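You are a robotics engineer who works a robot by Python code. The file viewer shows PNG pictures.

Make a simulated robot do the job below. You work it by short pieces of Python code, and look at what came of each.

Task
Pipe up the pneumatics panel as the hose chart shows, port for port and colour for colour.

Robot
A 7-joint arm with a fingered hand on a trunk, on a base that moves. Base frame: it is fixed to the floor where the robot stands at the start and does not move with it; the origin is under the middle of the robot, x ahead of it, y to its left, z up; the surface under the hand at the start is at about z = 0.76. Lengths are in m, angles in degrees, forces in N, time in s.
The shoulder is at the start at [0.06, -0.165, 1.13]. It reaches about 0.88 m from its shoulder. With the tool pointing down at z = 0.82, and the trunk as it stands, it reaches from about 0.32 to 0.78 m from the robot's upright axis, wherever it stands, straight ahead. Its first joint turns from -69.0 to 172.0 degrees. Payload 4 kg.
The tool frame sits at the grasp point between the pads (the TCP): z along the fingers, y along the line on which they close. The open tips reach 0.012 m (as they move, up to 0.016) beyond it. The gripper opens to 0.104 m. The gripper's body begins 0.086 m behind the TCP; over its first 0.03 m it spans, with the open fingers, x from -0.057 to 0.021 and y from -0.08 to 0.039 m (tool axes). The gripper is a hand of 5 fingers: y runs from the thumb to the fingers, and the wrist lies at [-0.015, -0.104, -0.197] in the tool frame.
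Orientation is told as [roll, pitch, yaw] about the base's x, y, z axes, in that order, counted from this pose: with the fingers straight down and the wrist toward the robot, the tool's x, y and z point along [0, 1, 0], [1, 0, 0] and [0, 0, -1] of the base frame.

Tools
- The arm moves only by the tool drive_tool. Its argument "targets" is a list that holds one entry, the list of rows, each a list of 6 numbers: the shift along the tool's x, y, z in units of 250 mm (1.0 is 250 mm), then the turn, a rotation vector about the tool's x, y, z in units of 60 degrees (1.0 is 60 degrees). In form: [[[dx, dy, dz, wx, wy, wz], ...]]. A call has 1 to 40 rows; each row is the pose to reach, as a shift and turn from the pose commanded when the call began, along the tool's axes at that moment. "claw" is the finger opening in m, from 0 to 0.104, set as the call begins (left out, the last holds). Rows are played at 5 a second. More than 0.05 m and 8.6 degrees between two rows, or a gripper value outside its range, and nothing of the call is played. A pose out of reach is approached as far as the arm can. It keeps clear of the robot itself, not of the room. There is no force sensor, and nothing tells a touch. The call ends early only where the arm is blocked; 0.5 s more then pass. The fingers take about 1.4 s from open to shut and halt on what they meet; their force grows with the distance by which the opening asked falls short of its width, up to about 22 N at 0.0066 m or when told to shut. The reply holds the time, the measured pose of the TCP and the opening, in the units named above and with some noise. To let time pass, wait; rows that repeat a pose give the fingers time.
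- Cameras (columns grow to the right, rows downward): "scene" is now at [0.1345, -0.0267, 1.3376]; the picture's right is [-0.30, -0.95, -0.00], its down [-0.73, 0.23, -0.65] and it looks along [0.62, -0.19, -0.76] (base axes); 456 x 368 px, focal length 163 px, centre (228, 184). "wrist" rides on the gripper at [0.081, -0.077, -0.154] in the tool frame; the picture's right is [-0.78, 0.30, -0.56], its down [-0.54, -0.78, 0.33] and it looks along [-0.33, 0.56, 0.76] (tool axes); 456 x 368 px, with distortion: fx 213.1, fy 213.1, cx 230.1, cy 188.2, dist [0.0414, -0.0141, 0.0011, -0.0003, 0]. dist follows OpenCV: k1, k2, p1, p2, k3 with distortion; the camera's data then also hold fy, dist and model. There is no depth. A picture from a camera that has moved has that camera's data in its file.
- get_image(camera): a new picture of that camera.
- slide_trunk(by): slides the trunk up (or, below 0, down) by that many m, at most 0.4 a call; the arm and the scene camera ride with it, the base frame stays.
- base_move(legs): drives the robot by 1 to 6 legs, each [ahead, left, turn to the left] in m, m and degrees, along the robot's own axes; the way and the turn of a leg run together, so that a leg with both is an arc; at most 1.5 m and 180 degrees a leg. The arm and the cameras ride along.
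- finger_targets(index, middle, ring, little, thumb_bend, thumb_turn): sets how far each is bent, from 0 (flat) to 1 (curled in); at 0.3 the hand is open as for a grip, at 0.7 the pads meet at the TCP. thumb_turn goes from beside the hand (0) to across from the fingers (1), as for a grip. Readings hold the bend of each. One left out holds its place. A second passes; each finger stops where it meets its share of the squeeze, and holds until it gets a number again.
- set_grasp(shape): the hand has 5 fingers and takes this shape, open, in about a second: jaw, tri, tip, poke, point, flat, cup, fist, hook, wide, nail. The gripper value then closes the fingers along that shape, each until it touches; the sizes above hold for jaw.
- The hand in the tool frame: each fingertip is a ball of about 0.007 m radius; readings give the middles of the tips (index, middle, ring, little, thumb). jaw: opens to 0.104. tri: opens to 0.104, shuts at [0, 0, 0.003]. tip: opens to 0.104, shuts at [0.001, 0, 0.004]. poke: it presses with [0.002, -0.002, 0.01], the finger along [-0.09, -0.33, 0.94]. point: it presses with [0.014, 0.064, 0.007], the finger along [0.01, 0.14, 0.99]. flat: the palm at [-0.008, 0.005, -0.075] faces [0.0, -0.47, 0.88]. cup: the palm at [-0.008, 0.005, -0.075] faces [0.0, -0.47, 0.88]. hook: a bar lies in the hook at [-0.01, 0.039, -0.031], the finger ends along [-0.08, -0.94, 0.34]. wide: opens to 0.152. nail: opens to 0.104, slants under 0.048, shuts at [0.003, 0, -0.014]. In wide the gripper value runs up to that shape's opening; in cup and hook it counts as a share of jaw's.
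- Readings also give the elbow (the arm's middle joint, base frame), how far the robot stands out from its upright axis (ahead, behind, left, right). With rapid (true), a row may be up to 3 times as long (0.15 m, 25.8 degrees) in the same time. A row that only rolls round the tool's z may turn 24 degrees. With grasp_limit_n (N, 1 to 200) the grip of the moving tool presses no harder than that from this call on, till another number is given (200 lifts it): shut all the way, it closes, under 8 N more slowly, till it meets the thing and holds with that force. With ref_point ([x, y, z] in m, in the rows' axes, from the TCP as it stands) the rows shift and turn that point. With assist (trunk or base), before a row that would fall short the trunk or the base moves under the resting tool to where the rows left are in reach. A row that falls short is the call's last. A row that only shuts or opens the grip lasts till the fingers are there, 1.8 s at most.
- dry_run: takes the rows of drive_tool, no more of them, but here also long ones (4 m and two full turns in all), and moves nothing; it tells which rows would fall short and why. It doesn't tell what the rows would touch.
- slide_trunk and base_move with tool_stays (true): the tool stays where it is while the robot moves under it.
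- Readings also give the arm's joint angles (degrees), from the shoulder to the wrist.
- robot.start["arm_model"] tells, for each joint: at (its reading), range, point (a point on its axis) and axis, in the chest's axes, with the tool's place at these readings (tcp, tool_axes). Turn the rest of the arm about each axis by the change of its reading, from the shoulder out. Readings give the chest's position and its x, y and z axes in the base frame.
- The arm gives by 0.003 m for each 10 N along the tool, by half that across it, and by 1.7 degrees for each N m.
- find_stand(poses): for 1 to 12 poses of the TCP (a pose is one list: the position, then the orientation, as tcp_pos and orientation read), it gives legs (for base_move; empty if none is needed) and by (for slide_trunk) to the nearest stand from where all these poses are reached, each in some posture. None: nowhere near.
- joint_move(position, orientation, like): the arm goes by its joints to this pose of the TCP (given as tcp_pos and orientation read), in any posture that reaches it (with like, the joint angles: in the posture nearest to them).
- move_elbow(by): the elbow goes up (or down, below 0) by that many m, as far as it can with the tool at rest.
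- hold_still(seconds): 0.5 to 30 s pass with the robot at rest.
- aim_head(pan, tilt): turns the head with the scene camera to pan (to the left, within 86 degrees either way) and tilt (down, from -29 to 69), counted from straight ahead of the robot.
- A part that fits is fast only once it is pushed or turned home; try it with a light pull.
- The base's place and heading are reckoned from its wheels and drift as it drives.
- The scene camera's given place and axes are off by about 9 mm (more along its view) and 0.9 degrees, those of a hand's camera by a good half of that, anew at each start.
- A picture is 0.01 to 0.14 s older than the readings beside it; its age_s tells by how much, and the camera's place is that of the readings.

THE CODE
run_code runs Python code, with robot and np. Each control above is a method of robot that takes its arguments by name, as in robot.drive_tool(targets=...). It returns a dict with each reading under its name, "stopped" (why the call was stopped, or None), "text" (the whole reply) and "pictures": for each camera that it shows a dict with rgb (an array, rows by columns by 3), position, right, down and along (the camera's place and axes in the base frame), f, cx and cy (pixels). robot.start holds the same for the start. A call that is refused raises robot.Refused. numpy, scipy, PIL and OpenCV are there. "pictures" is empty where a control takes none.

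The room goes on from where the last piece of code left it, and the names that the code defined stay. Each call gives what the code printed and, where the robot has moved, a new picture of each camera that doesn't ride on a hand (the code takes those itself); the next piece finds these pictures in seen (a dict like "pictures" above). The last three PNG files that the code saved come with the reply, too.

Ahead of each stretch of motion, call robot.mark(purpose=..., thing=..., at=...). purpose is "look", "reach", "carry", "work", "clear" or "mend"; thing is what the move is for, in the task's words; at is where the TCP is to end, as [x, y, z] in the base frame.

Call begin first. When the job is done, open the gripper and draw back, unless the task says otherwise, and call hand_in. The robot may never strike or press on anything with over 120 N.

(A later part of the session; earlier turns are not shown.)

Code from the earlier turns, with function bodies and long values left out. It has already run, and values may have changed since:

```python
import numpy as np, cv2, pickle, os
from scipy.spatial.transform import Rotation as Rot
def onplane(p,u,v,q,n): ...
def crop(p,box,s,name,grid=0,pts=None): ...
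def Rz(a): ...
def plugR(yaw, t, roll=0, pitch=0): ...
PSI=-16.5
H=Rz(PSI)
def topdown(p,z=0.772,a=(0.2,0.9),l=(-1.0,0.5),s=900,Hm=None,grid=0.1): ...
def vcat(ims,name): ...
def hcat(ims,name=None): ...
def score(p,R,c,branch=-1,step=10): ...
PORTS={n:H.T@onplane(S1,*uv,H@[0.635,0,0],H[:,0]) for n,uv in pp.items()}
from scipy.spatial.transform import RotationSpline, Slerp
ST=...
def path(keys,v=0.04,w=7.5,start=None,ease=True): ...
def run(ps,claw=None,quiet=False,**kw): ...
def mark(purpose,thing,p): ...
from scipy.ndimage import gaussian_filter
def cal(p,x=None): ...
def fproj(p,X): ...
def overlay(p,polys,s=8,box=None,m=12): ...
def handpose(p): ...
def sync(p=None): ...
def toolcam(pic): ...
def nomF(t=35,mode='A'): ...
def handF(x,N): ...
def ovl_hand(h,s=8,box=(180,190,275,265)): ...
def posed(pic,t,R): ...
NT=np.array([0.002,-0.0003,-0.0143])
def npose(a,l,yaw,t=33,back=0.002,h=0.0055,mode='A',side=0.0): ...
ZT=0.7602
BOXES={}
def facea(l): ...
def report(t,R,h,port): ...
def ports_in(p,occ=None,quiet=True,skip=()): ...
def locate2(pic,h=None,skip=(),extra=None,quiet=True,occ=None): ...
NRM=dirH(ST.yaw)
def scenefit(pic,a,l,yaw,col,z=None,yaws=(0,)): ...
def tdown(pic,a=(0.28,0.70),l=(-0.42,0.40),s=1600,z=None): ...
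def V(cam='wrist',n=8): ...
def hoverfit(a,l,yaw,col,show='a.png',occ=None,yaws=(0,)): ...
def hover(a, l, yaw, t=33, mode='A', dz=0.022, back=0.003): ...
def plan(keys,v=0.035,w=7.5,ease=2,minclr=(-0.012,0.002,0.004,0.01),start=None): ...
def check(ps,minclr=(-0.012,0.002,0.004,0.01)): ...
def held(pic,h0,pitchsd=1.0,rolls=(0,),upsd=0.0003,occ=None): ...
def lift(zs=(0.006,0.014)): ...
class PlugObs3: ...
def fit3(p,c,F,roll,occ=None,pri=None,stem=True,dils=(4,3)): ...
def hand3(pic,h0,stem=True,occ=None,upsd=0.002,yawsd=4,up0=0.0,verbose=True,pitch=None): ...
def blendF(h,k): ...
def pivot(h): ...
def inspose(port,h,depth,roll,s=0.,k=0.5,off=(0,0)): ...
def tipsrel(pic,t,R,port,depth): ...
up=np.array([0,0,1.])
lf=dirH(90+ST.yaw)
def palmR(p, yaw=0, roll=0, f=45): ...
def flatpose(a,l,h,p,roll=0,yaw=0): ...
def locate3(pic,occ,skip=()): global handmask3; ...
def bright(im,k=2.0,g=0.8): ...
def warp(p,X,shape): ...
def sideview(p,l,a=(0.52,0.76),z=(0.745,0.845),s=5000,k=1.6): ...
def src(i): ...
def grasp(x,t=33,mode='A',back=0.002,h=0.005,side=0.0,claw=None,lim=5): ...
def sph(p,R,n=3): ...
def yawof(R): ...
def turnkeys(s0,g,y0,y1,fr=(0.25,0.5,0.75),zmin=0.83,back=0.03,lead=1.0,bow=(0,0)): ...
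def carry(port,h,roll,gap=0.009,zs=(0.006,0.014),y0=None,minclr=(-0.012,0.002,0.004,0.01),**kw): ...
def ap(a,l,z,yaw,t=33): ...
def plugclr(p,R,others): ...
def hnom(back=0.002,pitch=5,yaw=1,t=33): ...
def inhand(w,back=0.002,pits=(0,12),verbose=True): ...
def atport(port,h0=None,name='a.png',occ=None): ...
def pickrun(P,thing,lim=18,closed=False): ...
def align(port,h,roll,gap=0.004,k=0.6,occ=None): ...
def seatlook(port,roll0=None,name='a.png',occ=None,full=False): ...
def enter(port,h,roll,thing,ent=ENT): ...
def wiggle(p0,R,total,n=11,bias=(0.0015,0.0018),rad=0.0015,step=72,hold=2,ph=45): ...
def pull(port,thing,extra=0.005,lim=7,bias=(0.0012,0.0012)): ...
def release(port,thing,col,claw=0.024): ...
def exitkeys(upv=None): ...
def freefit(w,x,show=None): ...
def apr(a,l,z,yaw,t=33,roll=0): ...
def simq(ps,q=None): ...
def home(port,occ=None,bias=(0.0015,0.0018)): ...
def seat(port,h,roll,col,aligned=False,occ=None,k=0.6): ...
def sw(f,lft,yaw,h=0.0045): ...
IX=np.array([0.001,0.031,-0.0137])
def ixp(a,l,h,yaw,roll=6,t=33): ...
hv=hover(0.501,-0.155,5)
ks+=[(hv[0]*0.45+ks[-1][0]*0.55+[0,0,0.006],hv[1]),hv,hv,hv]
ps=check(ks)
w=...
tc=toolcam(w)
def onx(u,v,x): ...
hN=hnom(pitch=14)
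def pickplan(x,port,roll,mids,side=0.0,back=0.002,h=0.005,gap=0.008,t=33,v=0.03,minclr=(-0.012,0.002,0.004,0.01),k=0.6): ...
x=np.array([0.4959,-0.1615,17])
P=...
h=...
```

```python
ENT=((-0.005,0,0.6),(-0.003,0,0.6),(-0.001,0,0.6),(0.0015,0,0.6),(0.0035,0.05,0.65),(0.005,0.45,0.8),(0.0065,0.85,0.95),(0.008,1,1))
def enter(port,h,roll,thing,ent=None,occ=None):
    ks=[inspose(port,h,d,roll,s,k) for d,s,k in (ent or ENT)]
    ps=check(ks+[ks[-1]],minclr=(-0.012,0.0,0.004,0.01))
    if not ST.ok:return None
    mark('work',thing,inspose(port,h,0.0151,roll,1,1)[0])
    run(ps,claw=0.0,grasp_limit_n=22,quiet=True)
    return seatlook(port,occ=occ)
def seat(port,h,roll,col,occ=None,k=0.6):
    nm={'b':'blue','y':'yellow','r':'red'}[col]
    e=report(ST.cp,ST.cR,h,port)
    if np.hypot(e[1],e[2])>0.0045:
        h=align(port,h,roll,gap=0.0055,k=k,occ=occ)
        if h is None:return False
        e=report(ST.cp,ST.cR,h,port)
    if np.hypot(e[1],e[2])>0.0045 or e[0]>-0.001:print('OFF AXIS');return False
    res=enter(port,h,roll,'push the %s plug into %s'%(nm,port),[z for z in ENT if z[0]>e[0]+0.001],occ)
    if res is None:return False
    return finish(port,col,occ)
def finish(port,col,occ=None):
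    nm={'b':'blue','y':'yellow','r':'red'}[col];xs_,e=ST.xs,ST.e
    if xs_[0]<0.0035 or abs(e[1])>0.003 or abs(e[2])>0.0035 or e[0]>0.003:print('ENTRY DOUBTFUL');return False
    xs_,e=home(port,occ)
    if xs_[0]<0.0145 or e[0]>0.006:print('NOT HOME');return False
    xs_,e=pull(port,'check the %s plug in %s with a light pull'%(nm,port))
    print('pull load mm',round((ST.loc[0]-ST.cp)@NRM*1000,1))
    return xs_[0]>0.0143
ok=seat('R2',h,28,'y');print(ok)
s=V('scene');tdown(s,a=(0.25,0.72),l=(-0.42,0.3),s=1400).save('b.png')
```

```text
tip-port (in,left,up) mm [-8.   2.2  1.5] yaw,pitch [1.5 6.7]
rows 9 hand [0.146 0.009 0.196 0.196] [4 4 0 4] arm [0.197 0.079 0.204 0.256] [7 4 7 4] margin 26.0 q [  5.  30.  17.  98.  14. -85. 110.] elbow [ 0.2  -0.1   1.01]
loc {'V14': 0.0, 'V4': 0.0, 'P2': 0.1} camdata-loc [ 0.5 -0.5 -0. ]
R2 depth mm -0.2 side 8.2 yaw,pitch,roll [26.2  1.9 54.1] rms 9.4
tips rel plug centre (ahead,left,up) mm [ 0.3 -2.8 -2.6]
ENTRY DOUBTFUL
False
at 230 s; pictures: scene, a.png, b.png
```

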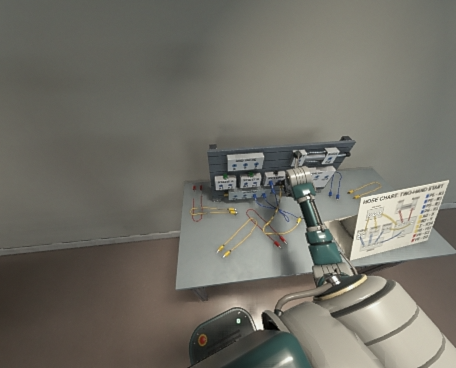

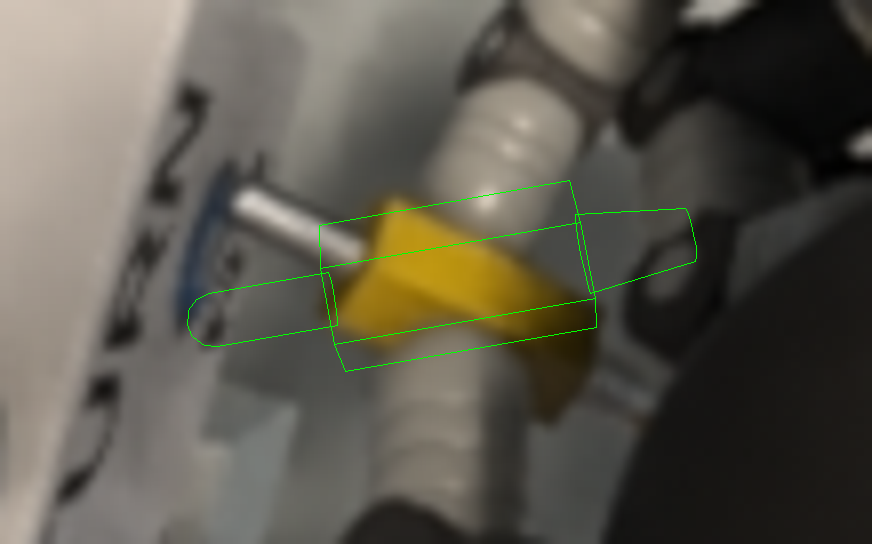

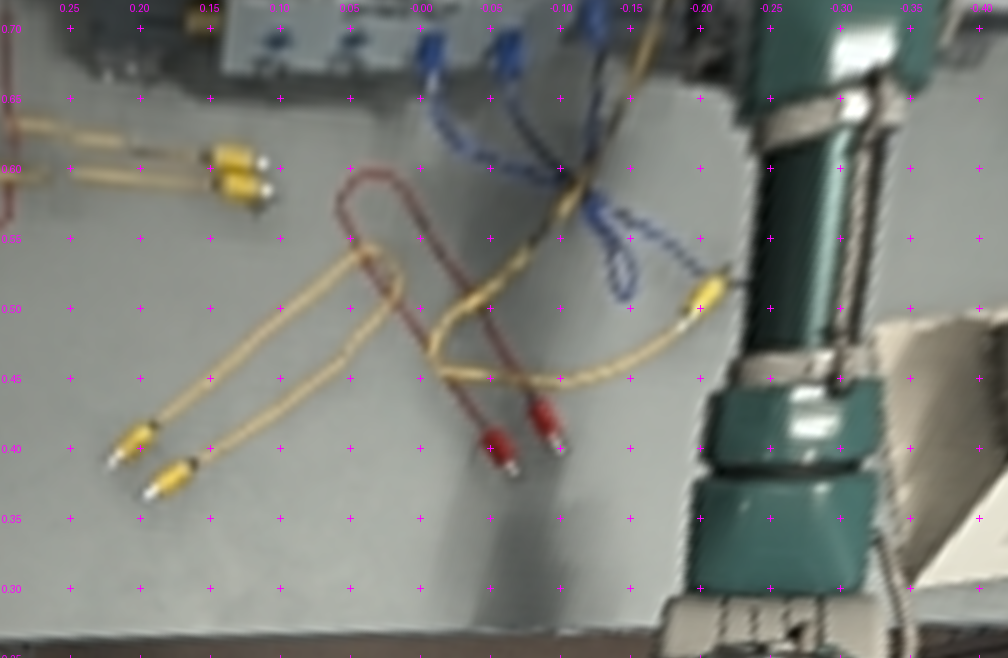

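```python
wm=ST.w;tm,Rm=ST.loc;hb=h
mark('mend','yellow plug: back off from R2',ST.cp-NRM*0.011)
p0=ST.cp.copy();r=run([(p0-NRM*s_,ST.cR) for s_ in(0.005,0.009,0.011,0.011)])
w=V('wrist',16)
hm_=inhand(wm,pits=(10,25));report(tm,Rm,hm_,'R2')
h=inhand(w,pits=(10,25));t,R=locate2(w,h);report(t,R,h,'R2')
hcat([ovl_hand(hm_,8,(185,180,275,255)),ovl_hand(h,8,(185,180,275,255))],'a.png')
hcat([bright(crop(wm,(185,180,275,255),8,None),1.5),bright(crop(w,(185,180,275,255),8,None),1.5)],'b.png')
```

```text
t 230.9 tcpH [ 0.6154 -0.0993  0.9162] err mm [ 0.1 -1.   1. ] deg [-0.1   0.09 -0.09] open 0.0073 q [  2.  30.  18. 100.  15. -85. 111.] elbowH [ 0.187 -0.103  1.009] chest [0.0629, 0.1887, 1.2993] stopped None
   tips [0.0034, 0.0102, -0.0137] [0.0045, -0.0137, -0.0159] arm clr [0.198 0.098 0.203 0.277]
in hand: c mm [ 0.9  1.5 -0. ] yaw,pitch,roll [ 0.7 21.6 -1.5] sd up,pitch 0.4 0.7 rms 3.0 tip [26.8  2.4 10.4] px [210.2 208.1]
tip-port (in,left,up) mm [-0.9 -6.2  7.2] yaw,pitch [-9.6 18.7]
in hand: c mm [ 1.   1.5 -1.4] yaw,pitch,roll [-2.5 23.6 -3.3] sd up,pitch 0.5 0.6 rms 2.9 tip [28.1  1.8 11.3] px [208.9 206.5]
loc {'R2': 0.4, 'V14': 0.1, 'V4': 0.1, 'P2': 0.1} camdata-loc [ 0.6  0.8 -0.4]
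tip-port (in,left,up) mm [-6.4 -6.4  9.4] yaw,pitch [-12.8  19.1]
at 231 s; pictures: scene, a.png, b.png
```

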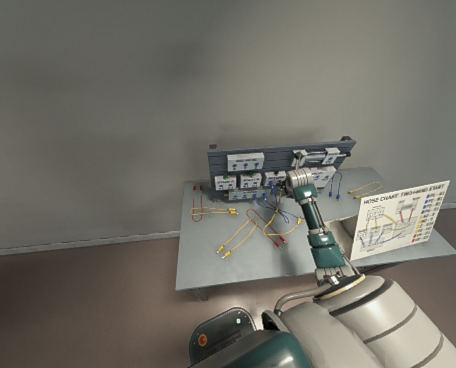

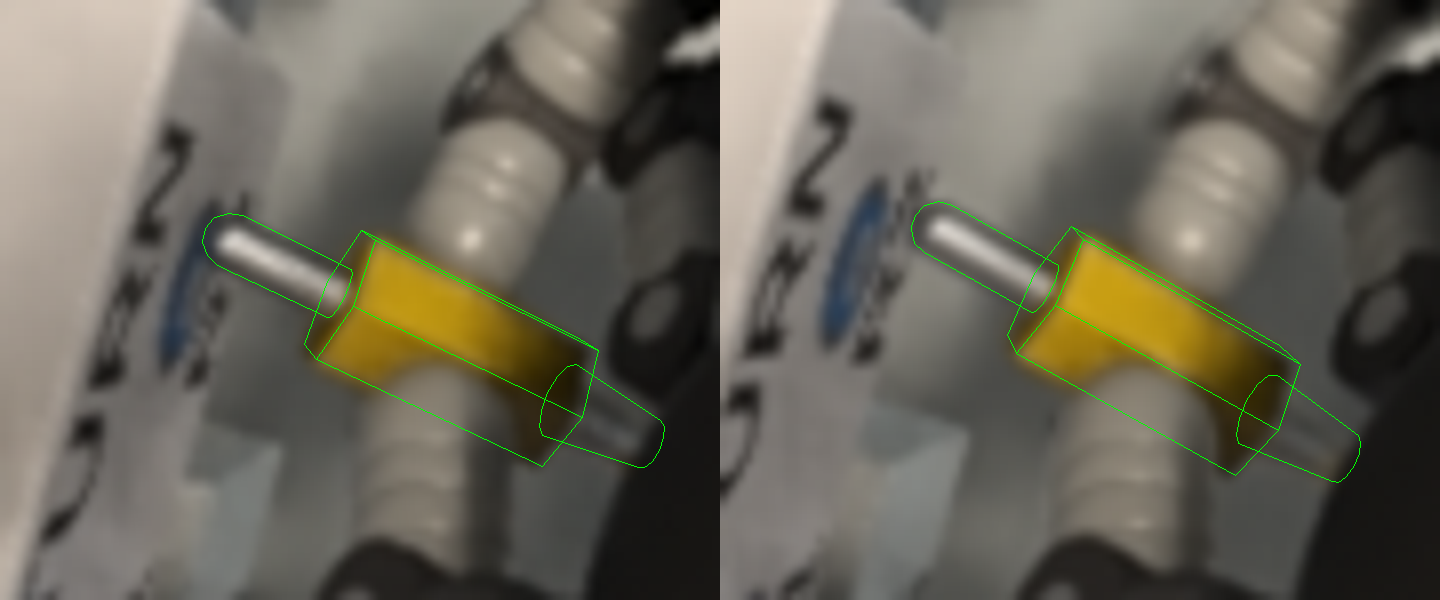

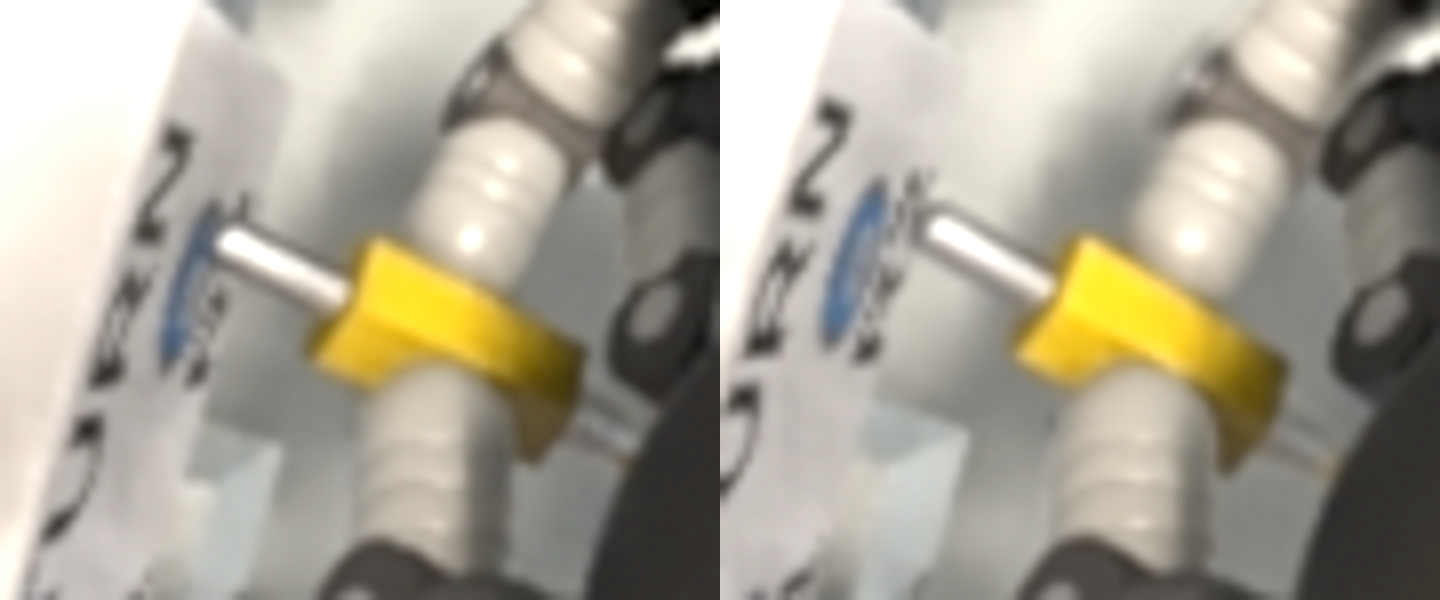

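```python
g=inspose('R2',hb,0.008,28,1,1)
print('landing error',(H.T@(tm-g[0])*1000).round(1),np.degrees(H.T@Rot.from_matrix(Rm@g[1].T).as_rotvec()).round(2))
def tipyaw(pic,t=33):
    ft=np.array(pic['r']['fingertips']);v=nomF(t).T@(ft[0]-ft[4]);return np.degrees(np.arctan2(v[0],-v[1])),np.degrees(np.arctan2(v[2],-v[1]))
names=[k for k in ST.views if k[0]=='W' and int(k[1:])>=66]
for k in names:
    v=ST.views[k];op=v['r']['opening']
    if 0.003<op<0.0135 and v['r']['tcp_pos'][2]>0.80:
        s_=''
        if 'pose' in v:
            t_,R_=v['pose'];d=nomF(33).T@R_.T@NRM;s_='port axis in hand yaw,pitch %.1f %.1f'%(np.degrees(np.arctan2(d[1],d[0])),np.degrees(np.arcsin(d[2])))
        print(k,(H.T@v['r']['tcp_pos']).round(3),op,'tips yaw,roll',np.round(tipyaw(v),1),s_)
```

```text
landing error [-5.3 -1.1 -1.4] [ 0.06  0.3  -0.18]
W68 [0.607 0.012 0.821] 0.0124 tips yaw,roll [ 3.5 -0.7] port axis in hand yaw,pitch 2.5 4.1
W71 [0.607 0.012 0.821] 0.0124 tips yaw,roll [ 3.5 -0.7] 
W79 [0.609 0.011 0.822] 0.0058 tips yaw,roll [-1.2 -6.3] port axis in hand yaw,pitch 0.8 4.6
W80 [0.612 0.007 0.817] 0.0059 tips yaw,roll [-1.  -3.2] port axis in hand yaw,pitch -1.1 5.5
W81 [0.624 0.009 0.821] 0.0045 tips yaw,roll [ 5.3 -5.8] port axis in hand yaw,pitch -0.0 -0.1
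W82 [0.634 0.008 0.823] 0.0038 tips yaw,roll [ 6.7 -3.7] port axis in hand yaw,pitch 0.1 0.1
W83 [0.635 0.01  0.823] 0.0039 tips yaw,roll [ 7.3 -3.6] port axis in hand yaw,pitch 0.2 0.1
W84 [0.632 0.009 0.824] 0.0034 tips yaw,roll [ 5.2 -7.5] port axis in hand yaw,pitch -0.1 -0.2
W88 [ 0.609 -0.055  0.916] 0.008 tips yaw,roll [ 3.2 -1.7] port axis in hand yaw,pitch 1.0 5.0
W89 [ 0.612 -0.056  0.91 ] 0.0078 tips yaw,roll [ 3.2 -1.7] port axis in hand yaw,pitch 0.6 6.3
W90 [ 0.626 -0.058  0.914] 0.0067 tips yaw,roll [12.2 -2.1] port axis in hand yaw,pitch 0.4 0.1
W91 [ 0.636 -0.057  0.916] 0.0067 tips yaw,roll [ 8.3 -1.9] port axis in hand yaw,pitch 0.6 0.2
W92 [ 0.634 -0.057  0.916] 0.0062 tips yaw,roll [ 4.7 -3.8] port axis in hand yaw,pitch 0.3 0.0
W102 [ 0.61  -0.097  0.914] 0.0081 tips yaw,roll [ 2.2 -3.4] port axis in hand yaw,pitch -0.1 5.6
W103 [ 0.623 -0.099  0.916] 0.0074 tips yaw,roll [ 5.8 -5. ] port axis in hand yaw,pitch 0.3 0.2
W105 [ 0.615 -0.099  0.916] 0.0073 tips yaw,roll [ 0.7 -5.8] port axis in hand yaw,pitch 0.1 0.1
at 231 s; pictures: none, as the robot has not moved
```

```python
wb=ST.views['W102'];ims=[]
for pit in(4,8,12,16,20,24):
    hh=hand3(wb,hb,upsd=0.001,up0=0.0005,pitch=(pit,0.02),yawsd=8,verbose=False);print(pit,(hh['x'][:3]*1000).round(1),hh['x'][3:].round(1),round(hh['e'],2),(hh['N'].T@(hh['tip']-NT)*1000).round(1))
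    if pit in(8,20):ims.append(bright(ovl_hand(hh,12,(198,196,262,240)),1.4))
for pit in(12,16,20,24,28,32):
    hh=hand3(w,h,upsd=0.001,up0=0.0005,pitch=(pit,0.02),yawsd=8,verbose=False);print(pit,(hh['x'][:3]*1000).round(1),hh['x'][3:].round(1),round(hh['e'],2),(hh['N'].T@(hh['tip']-NT)*1000).round(1))
vcat([hcat(ims),hcat([bright(crop(wb,(198,196,262,240),12,None),1.4),bright(crop(w,(198,196,262,240),12,None),1.4)])],'a.png')
for ro in(20,24,28):
    for k in(0.6,0.45,0.3):print(ro,k,[sph(*inspose('R2',h,d,ro,0,k),2) for d in(0.002,)])
```

```text
4 [0.2 1.6 1.3] [ 1.6  4.  -5.3] 4.21 [29.5  4.4  4.1]
8 [0.7 1.2 0.5] [ 3.3  8.  -5.6] 3.96 [29.8  4.9  5.2]
12 [ 1.1  0.8 -0.6] [ 5.1 12.  -6. ] 3.92 [29.8  5.2  6.1]
16 [ 1.6  0.3 -1.6] [ 6.9 16.  -6.5] 4.04 [29.8  5.5  7. ]
20 [ 1.9  0.4 -1.3] [ 8.9 20.  -7. ] 4.24 [29.3  6.5  9.2]
24 [ 2.3  0.5 -1.1] [11.2 24.  -7.6] 4.4 [28.8  7.4 11.1]
12 [-0.6  2.4 -0.2] [-8.5 12.  -2.3] 3.61 [27.9 -0.2  7.1]
16 [-0.2  2.5  0.1] [-6.4 16.  -2.6] 3.29 [27.9  0.9  9.3]
20 [0.3 2.3 0.1] [-4.4 20.  -2.8] 3.04 [28.   1.8 11.2]
24 [ 0.9  2.1 -0. ] [-2.3 24.  -3.5] 2.97 [27.9  2.5 12.9]
28 [ 1.6  1.6 -0.8] [ 0.  28.  -4.2] 3.04 [27.8  3.  13.8]
32 [ 2.5  1.3 -2.3] [ 1.2 32.   1.2] 3.19 [27.6  3.2 14. ]
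20 0.6 [[(8, np.float64(1.0)), (6, np.float64(22.3))]]
20 0.45 [[(8, np.float64(3.1)), (6, np.float64(22.2))]]
20 0.3 [[(8, np.float64(5.3)), (18, np.float64(13.3))]]
24 0.6 [[(8, np.float64(3.4)), (6, np.float64(22.2))]]
24 0.45 [[(8, np.float64(5.6)), (6, np.float64(22.1))]]
24 0.3 [[(8, np.float64(7.7)), (18, np.float64(13.3))]]
28 0.6 [[(8, np.float64(5.9)), (18, np.float64(17.1))]]
28 0.45 [[(8, np.float64(8.1)), (18, np.float64(14.7))]]
28 0.3 [[(8, np.float64(10.2)), (18, np.float64(13.3))]]
at 231 s; pictures: a.png
```

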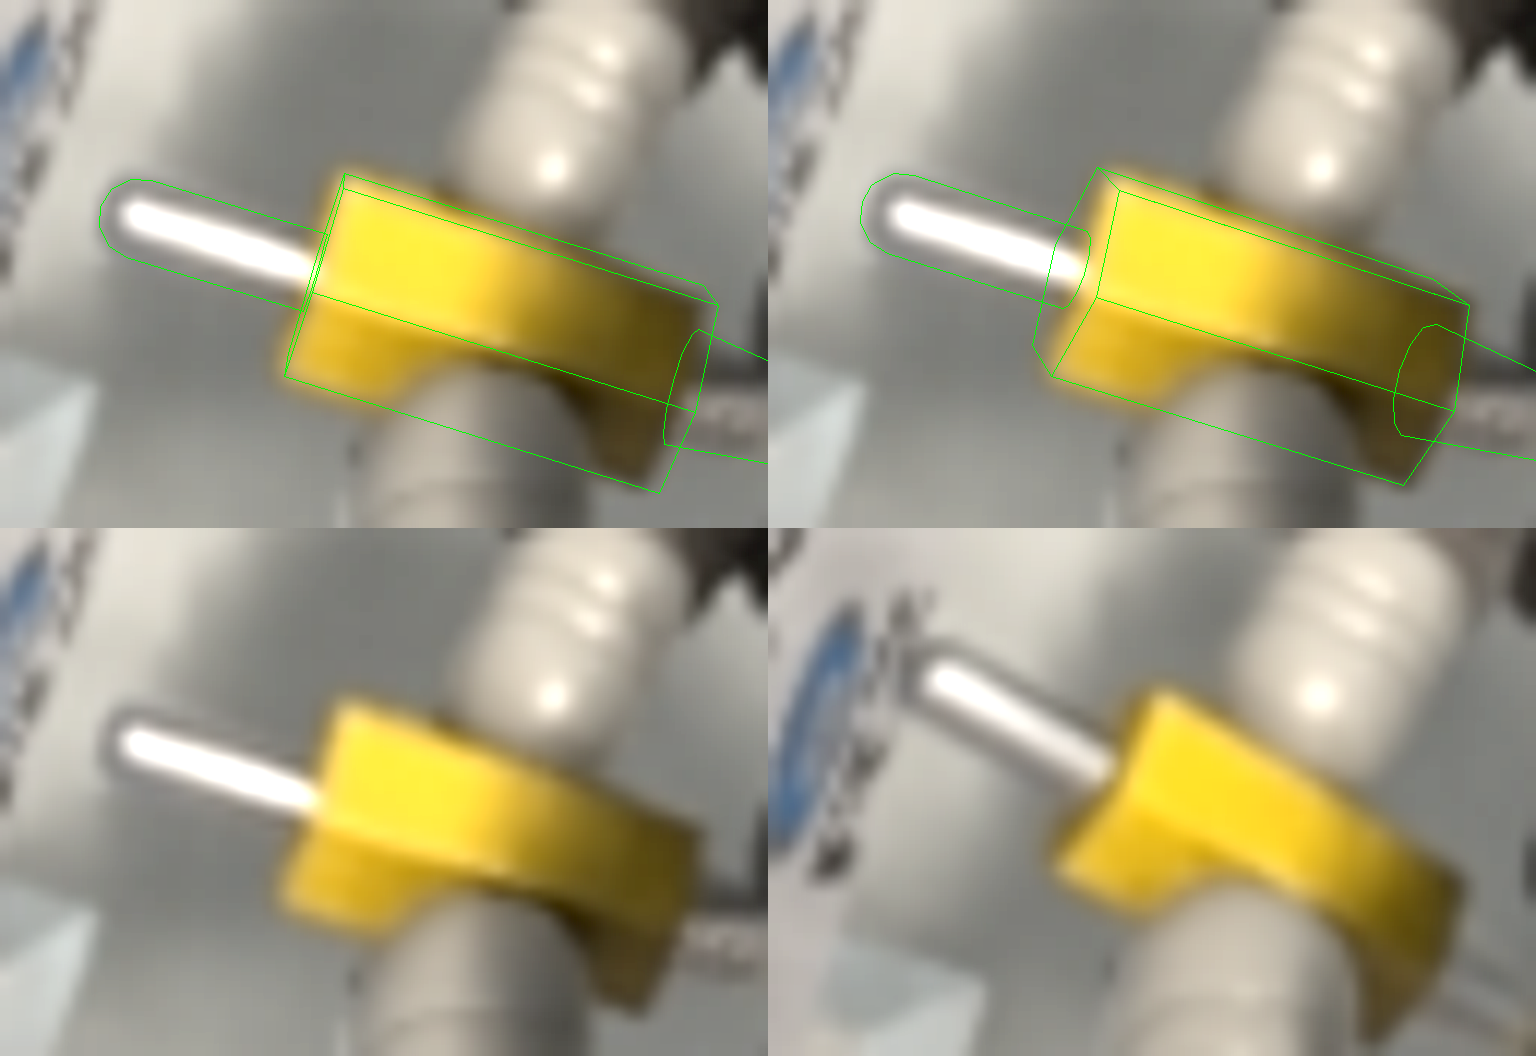

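```python
ST.cp,ST.cR=t,R
g=inspose('R2',h,-0.0035,27,0,0.35)
ps=plan([(0.5*(ST.cp+g[0])-NRM*0.002,Slerp([0,1],Rot.from_matrix([ST.cR,g[1]]))(0.5).as_matrix()),g],v=0.006,w=4)
if ST.ok:
    mark('mend','yellow plug: line it up with R2 again',g[0])
    run(ps,quiet=True);h=atport('R2',h)
```

```text
rows 8 hand [0.147 0.009 0.194 0.174] [7 7 0 7] arm [0.2   0.06  0.199 0.235] [0 6 6 6] margin 20.0 q [ 10.  36.  13.  93.  22. -95. 102.] elbow [ 0.23 -0.12  1.03]
in hand: c mm [ 2.6  1.  -2.3] yaw,pitch,roll [ 0.8 32.8 -1.1] sd up,pitch 0.5 1.1 rms 2.1 tip [26.8  3.1 14.3] px [209.7 206.4]
loc {'b3b': 0.1} camdata-loc [ 0.1  0.2 -0.1]
tip-port (in,left,up) mm [-3.8 -1.5  3.5] yaw,pitch [-6.2 16.5]
at 233 s; pictures: scene, a.png
```

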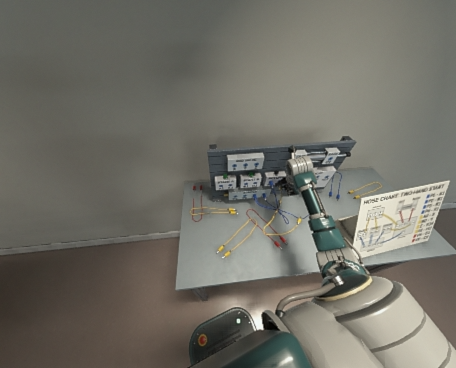

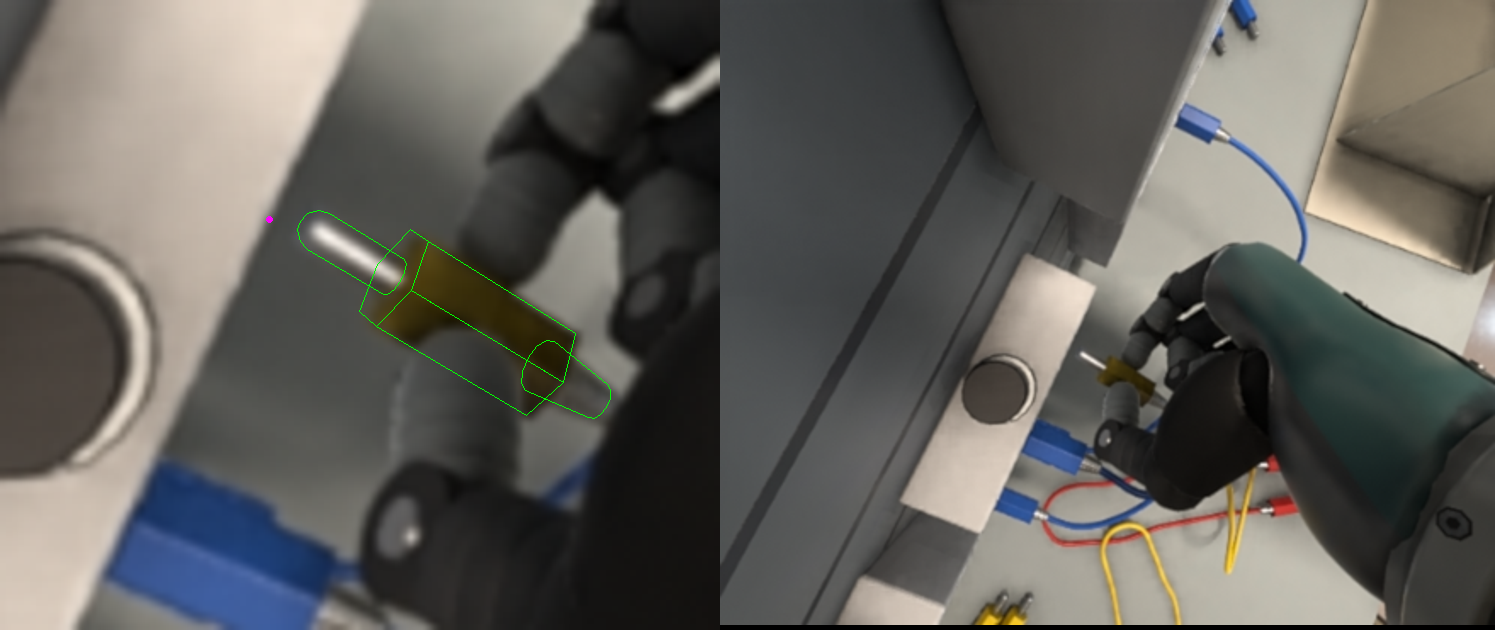

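```python
p0=ST.cp.copy();c_=lf*0.0016-up*0.003
mark('work','push the yellow plug into R2',inspose('R2',h,0.0151,27,1,1)[0])
r=run([(p0+c_*u+NRM*d,ST.cR) for u,d in((0.7,0),(1,0.001),(1,0.003),(1,0.005),(1,0.0065),(1,0.0065))])
w=V('wrist',16);h2=hand3(w,h,stem=False,upsd=0.001,up0=0.0);t,R=locate2(w,h2);report(t,R,h2,'R2');print((H.T@(t-ST.cp)*1000).round(1))
hcat([bright(ovl_hand(h2,8,(185,180,275,255)),1.6),bright(crop(w,(185,180,275,255),8,None),1.8)],'a.png')
```

```text
t 234.9 tcpH [ 0.6169 -0.0945  0.9085] err mm [-1.4  1.1  0.2] deg [ 0.04  0.08 -0.08] open 0.0077 q [ 11.  35.  12.  92.  21. -95. 102.] elbowH [ 0.233 -0.111  1.031] chest [0.0612, 0.1881, 1.2987] stopped None
   tips [0.0021, 0.0097, -0.0143] [0.0023, -0.0126, -0.0146] arm clr [0.21  0.058 0.201 0.232]
in hand: c mm [ 2.4  2.1 -0.3] yaw,pitch,roll [-1.9 28.2 -1. ] sd up,pitch 0.7 1.5 rms 1.4 tip [27.2  2.4 13.2] px [209.5 206.2]
numpy/_core/fromnumeric.py:3860: RuntimeWarning: Mean of empty slice.
  return _methods._mean(a, axis=axis, dtype=dtype,
numpy/_core/_methods.py:144: RuntimeWarning: invalid value encountered in scalar divide
  ret = ret.dtype.type(ret / rcount)
loc {} camdata-loc [ 0.  0. -0.]
tip-port (in,left,up) mm [-0.   2.4 -1.1] yaw,pitch [-6.3 11.4]
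[-3.   2.4 -0.3]
at 235 s; pictures: scene, a.png
```

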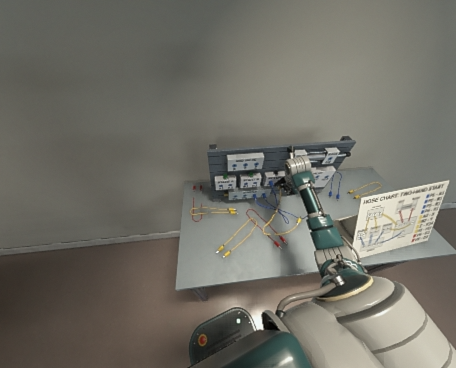

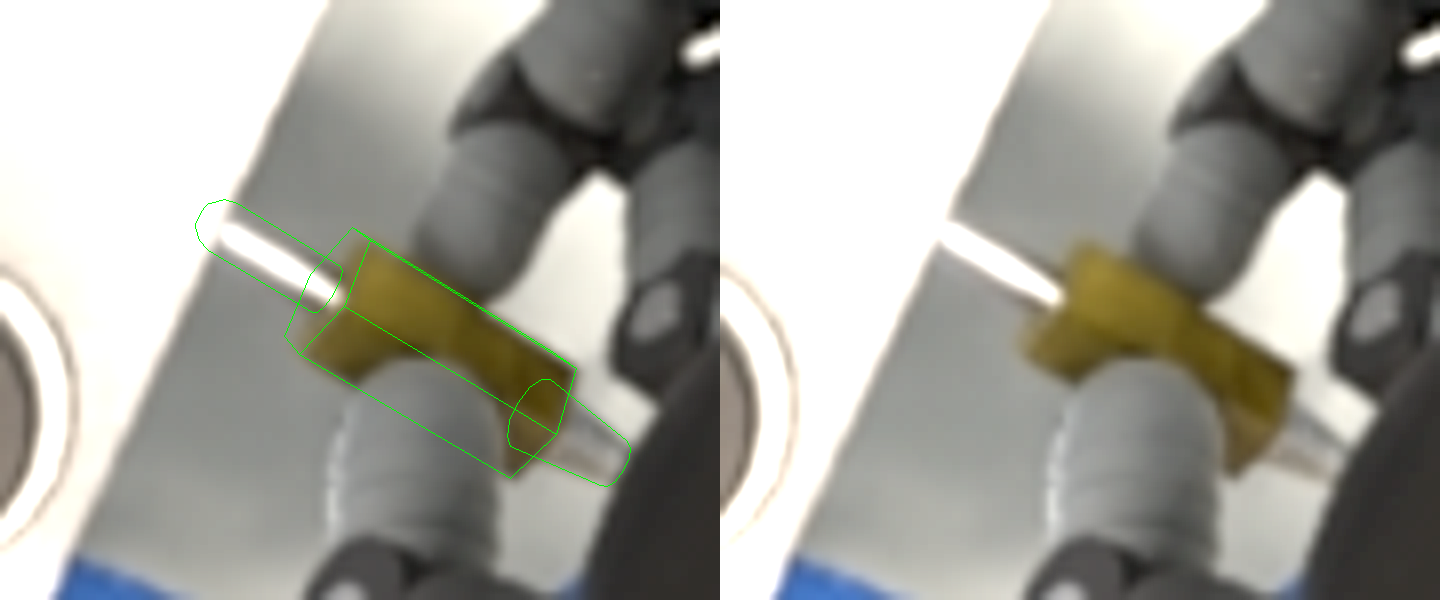

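```python
def rect_top(pc,z,a,l,s=4000):
    AA,LL=np.meshgrid(np.arange(a[1],a[0],-1/s),np.arange(l[1],l[0],-1/s),indexing='ij')
    X=np.stack([AA,LL,np.full_like(AA,z)],-1).reshape(-1,3)@H.T
    return warp(pc,X,AA.shape)
def boxedges(pc,box='R'):
    b=BOXES[box];a0=facea((b[0]+b[1])/2);A=(a0-0.01,a0+0.03);L=(b[0]-0.01,b[1]+0.01);s=4000
    im=rect_top(pc,b[3],A,L,s).astype(float)@[0.3,0.59,0.11]
    rows=slice(int((A[1]-a0-0.02)*s),int((A[1]-a0-0.004)*s));pr=np.gradient(gaussian_filter(im[rows].mean(0),1))
    def peak(p,i0,sg,n=24):
        i0=int(i0);q=(p*sg)[max(i0-n,1):i0+n];j=np.argmax(q);w_=np.clip(q[max(j-4,0):j+5]-q[j]*0.5,0,None);return max(i0-n,1)+(w_*np.arange(len(q))[max(j-4,0):j+5]).sum()/w_.sum()
    l1=L[1]-peak(pr,0.01*s,1)/s;l0=L[1]-peak(pr,(L[1]-b[0])*s,-1)/s
    fr=[]
    for lc in(b[0]+0.012,b[1]-0.012):
        c=int((L[1]-lc)*s);pa=np.gradient(gaussian_filter(im[:,c-20:c+20].mean(1),1));fr.append(A[1]-peak(pa,(A[1]-a0)*s,-1)/s)
    return np.array([l0,l1,fr[0],fr[1]])
for k in('W88','W89','W90','W102','W103','W105'):
    v=ST.views[k];print(k,(boxedges(posed(v,*v['pose']))*1000).round(1))
for k in('W107','W108'):
    if k in ST.views and ST.views[k]['cam']=='wrist':print(k,(boxedges(cal(ST.views[k]))*1000).round(1))
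print(w['name'],(boxedges(cal(w))*1000).round(1),(boxedges(cal(ST.w))*1000).round(1),ST.w['name'])
```

```text
W88 [-122.6  -30.3  641.2  640.2]
W89 [-122.5  -30.3  641.5  640.5]
W90 [-122.6  -30.4  641.5  640.4]
W102 [-126.   -33.8  641.9  640.3]
W103 [-126.1  -34.1  641.9  640.4]
W105 [-126.2  -33.9  641.5  640. ]
W107 [-124.2  -32.5  642.1  640.5]
W107 [-124.2  -32.5  642.1  640.5] [-126.7  -34.6  643.2  641.8] W106
at 235 s; pictures: none, as the robot has not moved
```

```python
print(ST.views['W106']['r']['fingertips'][0::4])
def edgepose(pic,box,ref,z):
    b=BOXES[box];keep=b;BOXES[box]=(b[0],b[1],b[2],z)
    try:e=boxedges(cal(pic),box);e0=np.mean([boxedges(posed(ST.views[k],*ST.views[k]['pose']),box) for k in ref],0)
    finally:BOXES[box]=keep
    d=e0-e;t,R=handpose(pic);print('edge shift a,l',(np.array([d[2:].mean(),d[:2].mean()])*1000).round(1),(e0*1000).round(1))
    return t+H@[d[2:].mean(),d[:2].mean(),0],R
p0=ST.cp.copy()
r=run([(p0+NRM*d-lf*0.0005,ST.cR) for d in(0.0015,0.003,0.003)])
w=V('wrist',16);h3=hand3(w,h2,stem=False,upsd=0.001,up0=0.0);t,R=edgepose(w,'R',('W102','W103','W105'),0.9645);report(t,R,h3,'R2');print((H.T@(t-ST.cp)*1000).round(1))
hcat([bright(ovl_hand(h3,8,(185,180,275,255)),1.6),bright(crop(w,(185,180,275,255),8,None),1.8)],'a.png')
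```

```text
[[0.0021, 0.0097, -0.0143], [0.0045, -0.0137, -0.0159]]
t 235.6 tcpH [ 0.618 -0.096  0.908] err mm [-3.3  0.  -0.3] deg [-0.07  0.34 -0.14] open 0.008 q [ 11.  35.  12.  91.  21. -95. 102.] elbowH [ 0.235 -0.11   1.031] chest [0.0609, 0.1879, 1.2994] stopped None
   tips [0.0057, 0.0108, -0.0139] [0.0016, -0.0134, -0.0144] arm clr [0.211 0.056 0.201 0.231]
in hand: c mm [ 0.7  2.1 -0.4] yaw,pitch,roll [ 2.5 32.1 -3.7] sd up,pitch 0.8 1.5 rms 1.7 tip [25.9  4.1 15.2] px [210.3 207.2]
edge shift a,l [-1.2 -0. ] [-126.7  -31.5  642.8  641.4]
tip-port (in,left,up) mm [ 0.5  1.  -0.2] yaw,pitch [-4.8 16.2]
[-4.7  1.  -2.1]
at 236 s; pictures: scene, a.png
```

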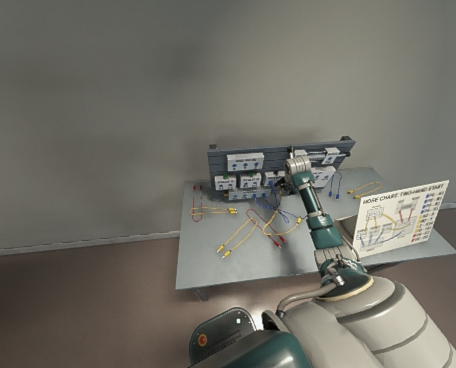

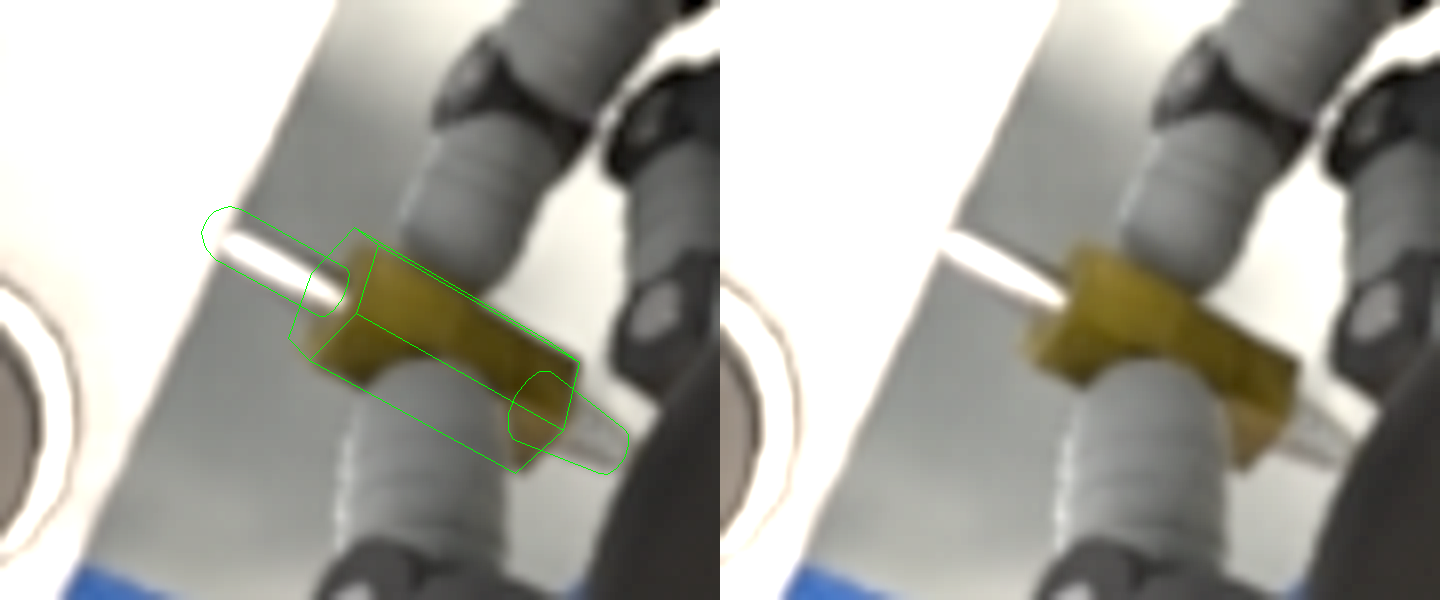

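```python
w2=V('wrist',16);print(w2['r']['time'],w2['r']['fingertips'][0::4])
h4=hand3(w2,h3,stem=False,upsd=0.001,up0=0.0);t,R=edgepose(w2,'R',('W102','W103','W105'),0.9645);report(t,R,h4,'R2')
pc=posed(w2,t,R)
b_=np.radians(np.arange(24)*15);ring=lambda r_:fproj(pc,H@PORTS['R2']+np.outer(np.cos(b_),lf)*r_+np.outer(np.sin(b_),up)*r_)
hcat([bright(overlay(w2,[(0,ring(0.003)),(0,ring(0.0075))],10,(190,185,260,245)),1.3),bright(crop(ST.views['W106'],(190,185,260,245),10,None),1.6)],'a.png')
crop(ST.views['W102'],(390,0,456,60),10,'b.png')
v=ST.views['W64'];uv=fproj(posed(v,*v['pose']),H@PORTS['P2'])[0].astype(int);crop(v,(uv[0]-22,uv[1]-22,uv[0]+22,uv[1]+22),14,'b.png')
```

```text
235.6 [[0.0057, 0.0108, -0.0139], [0.0016, -0.0134, -0.0144]]
in hand: c mm [ 0.7  2.1 -0.4] yaw,pitch,roll [ 2.5 32.1 -3.7] sd up,pitch 0.7 1.4 rms 1.7 tip [25.9  4.1 15.2] px [210.3 207.2]
edge shift a,l [-1.2 -0. ] [-126.7  -31.5  642.8  641.4]
tip-port (in,left,up) mm [ 0.5  1.  -0.2] yaw,pitch [-4.8 16.2]
at 236 s; pictures: a.png, b.png
```

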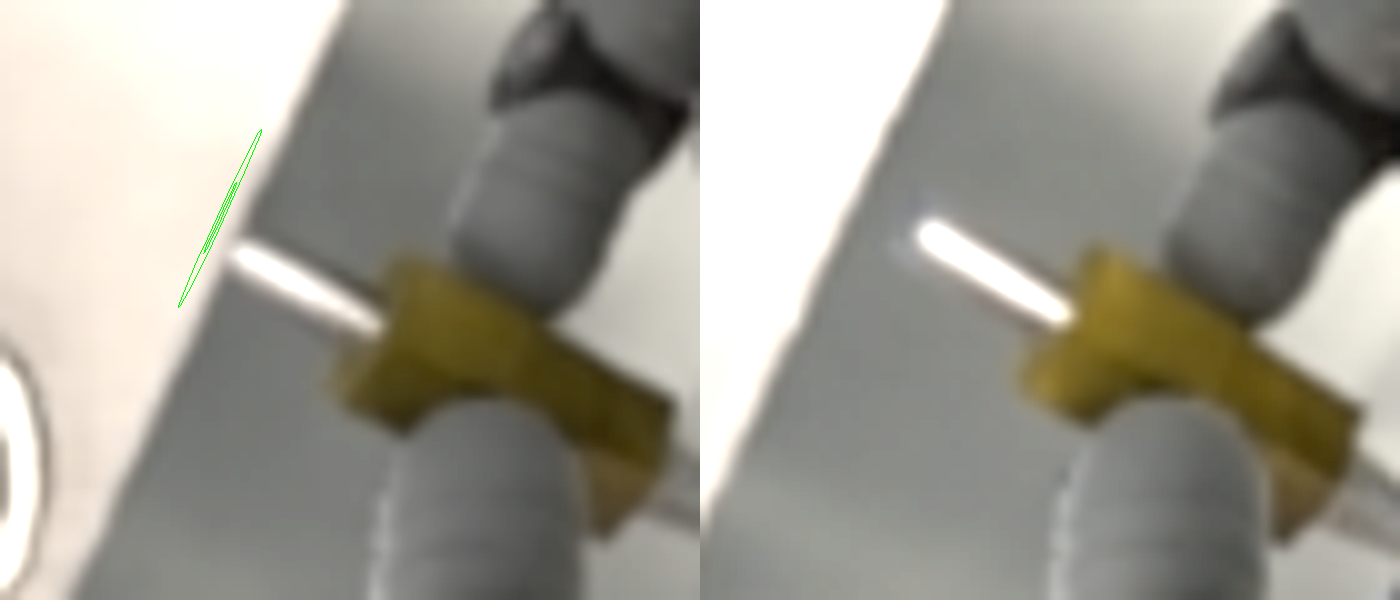

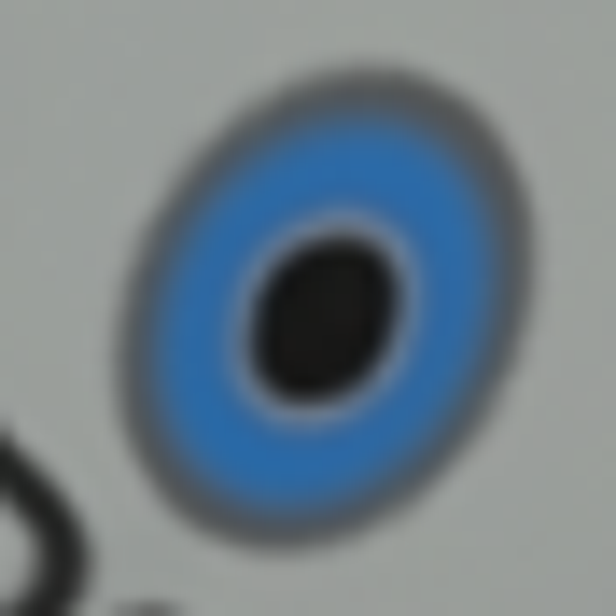

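```python
def with_pitch(h,pit,yaw=None):
    g=dict(h);x=h['x'].copy();x[4]=pit
    if yaw is not None:x[3]=yaw
    g['x']=x;g['F']=handF(x,h['N']);g['c']=pivot(h)+g['F'][:,0]*x[0];g['tip']=g['c']+g['F'][:,0]*0.028;return g
h5=with_pitch(h4,29,1)
Xc=ST.cp+ST.cR@h5['tip']-NRM*0.0008
Rend=inspose('R2',h5,0,27,1,0.9)[1];sl=Slerp([0,1],Rot.from_matrix([ST.cR,Rend]));ks=[]
for u in(0.12,0.28,0.46,0.64,0.82,0.95,1,1):
    R_=sl(u).as_matrix();g_=with_pitch(h5,29-(29-4)*u,1-u);ks.append((Xc-R_@g_['tip'],R_))
ps=check(ks,(-0.012,0.0,0.004,0.01))
if ST.ok:
    r=run(ps);w=V('wrist',16);h6=inhand(w,pits=(3,15));t,R=locate2(w,h6);report(t,R,h6,'R2');print((H.T@(t-ST.cp)*1000).round(1))
    pc=posed(w,t,R)
    hcat([bright(ovl_hand(h6,9,(185,180,275,255)),1.3),bright(overlay(w,[(0,ring(0.003))],9,(185,180,275,255)),1.3)],'a.png')
```

```text
rows 8 hand [0.145 0.007 0.2   0.17 ] [0 0 6 0] arm [0.2   0.056 0.201 0.231] [6 0 0 0] margin 22.0 q [  6.  32.  16.  97.  15. -87. 109.] elbow [ 0.2  -0.1   1.02]
t 237.7 tcpH [ 0.6237 -0.097   0.9158] err mm [1.2 1.2 0.9] deg [0.1  0.13 0.14] open 0.0071 q [  5.  32.  16.  98.  16. -87. 110.] elbowH [ 0.204 -0.105  1.018] chest [0.0624, 0.1891, 1.2991] stopped None
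   tips [0.0031, 0.01, -0.0128] [0.0033, -0.0136, -0.0152] arm clr [0.201 0.084 0.21  0.26 ]
in hand: c mm [-0.6  1.3 -2.5] yaw,pitch,roll [-2.2 19.4 -3.1] sd up,pitch 0.5 0.5 rms 3.8 tip [27.1  1.8  7.2] px [210.3 209.4]
loc {'V14': 0.1, 'V4': 0.1, 'P2': 0.0, 'b3b': 0.4} camdata-loc [-0.3  0.9 -0.2]
tip-port (in,left,up) mm [ 1.9 -0.7  4.1] yaw,pitch [-9.  13.4]
[-0.1  2.6 -0.5]
at 238 s; pictures: scene, a.png
```

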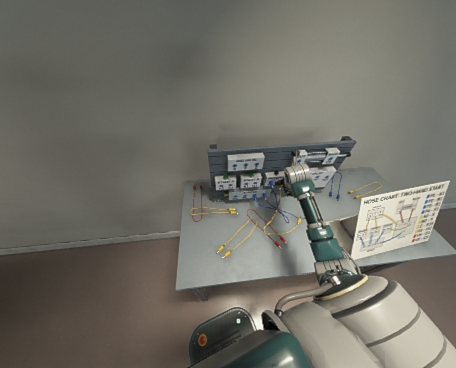

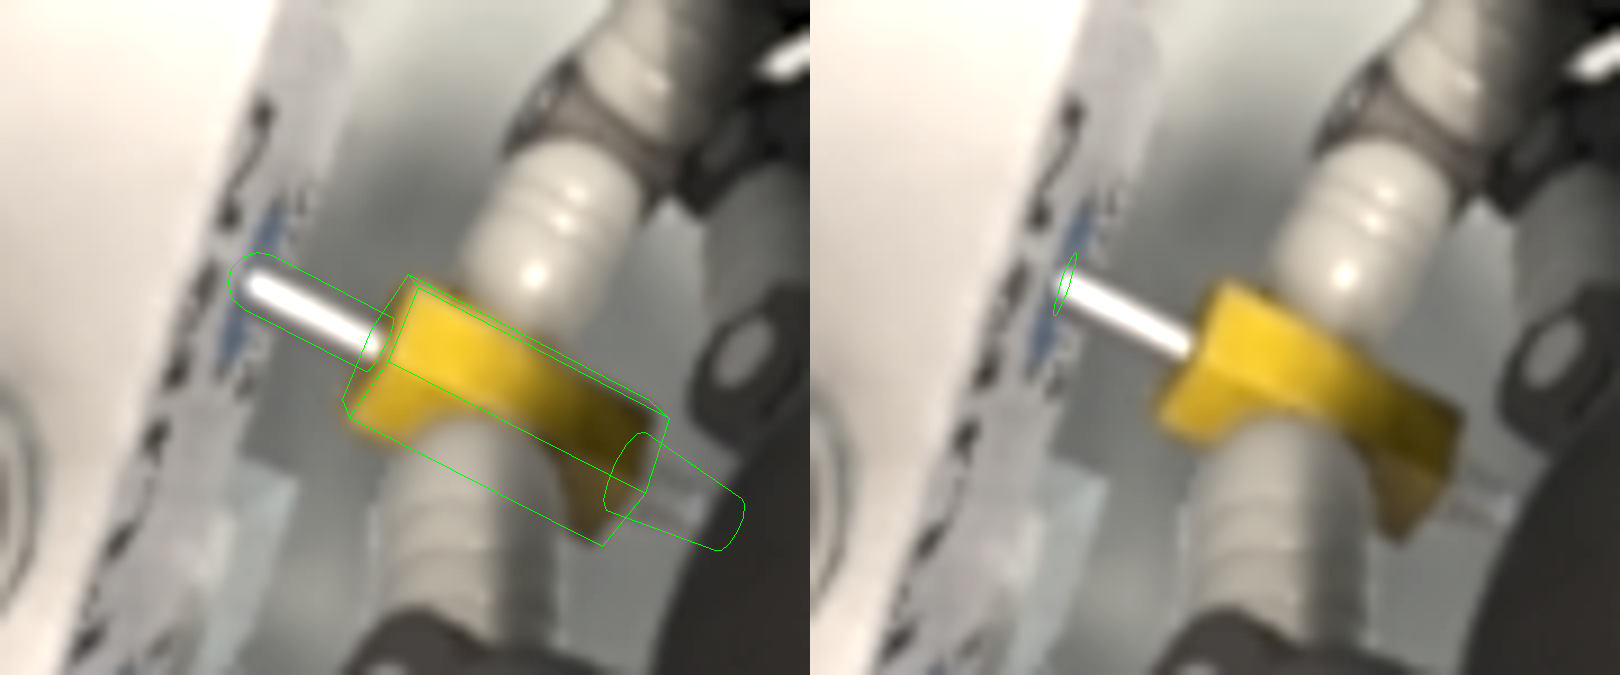

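```python
def pinchrel(pic,t,R,port):
    ft=np.array(pic['r']['fingertips']);m=t+R@(ft[0]+ft[4])/2;return Rz(PSI+ST.yaw).T@(m-H@PORTS[port])
e=pinchrel(w,t,R,'R2');print((e*1000).round(1))
ST.cp,ST.cR=t,R;p0=ST.cp.copy();c_=-lf*e[1]-up*e[2]
r=run([(p0+c_*u+NRM*d,ST.cR) for u,d in((0.4,0.0005),(0.8,0.0015),(1,0.003),(1,0.0045),(1,0.006),(1,0.006))])
xs_,e=seatlook('R2')
```

```text
[-24.3   1.4  -0.8]
t 239.0 tcpH [ 0.625  -0.0973  0.9151] err mm [-3.5 -0.4 -0.2] deg [0.   0.22 0.01] open 0.007 q [  6.  32.  15.  97.  16. -87. 109.] elbowH [ 0.209 -0.102  1.016] chest [0.0609, 0.1898, 1.3001] stopped None
   tips [0.0041, 0.0097, -0.013] [0.0013, -0.0133, -0.0144] arm clr [0.203 0.082 0.209 0.258]
loc {'V14': 0.1, 'V4': 0.1, 'P2': 0.1, 'b3b': 0.4} camdata-loc [-1.4 -0.5 -0.8]
R2 depth mm 8.5 side -2.0 yaw,pitch,roll [-16.4  27.9  30. ] rms 11.9
tips rel plug centre (ahead,left,up) mm [-3.5  1.  -1.3]
at 239 s; pictures: scene, a.png
```

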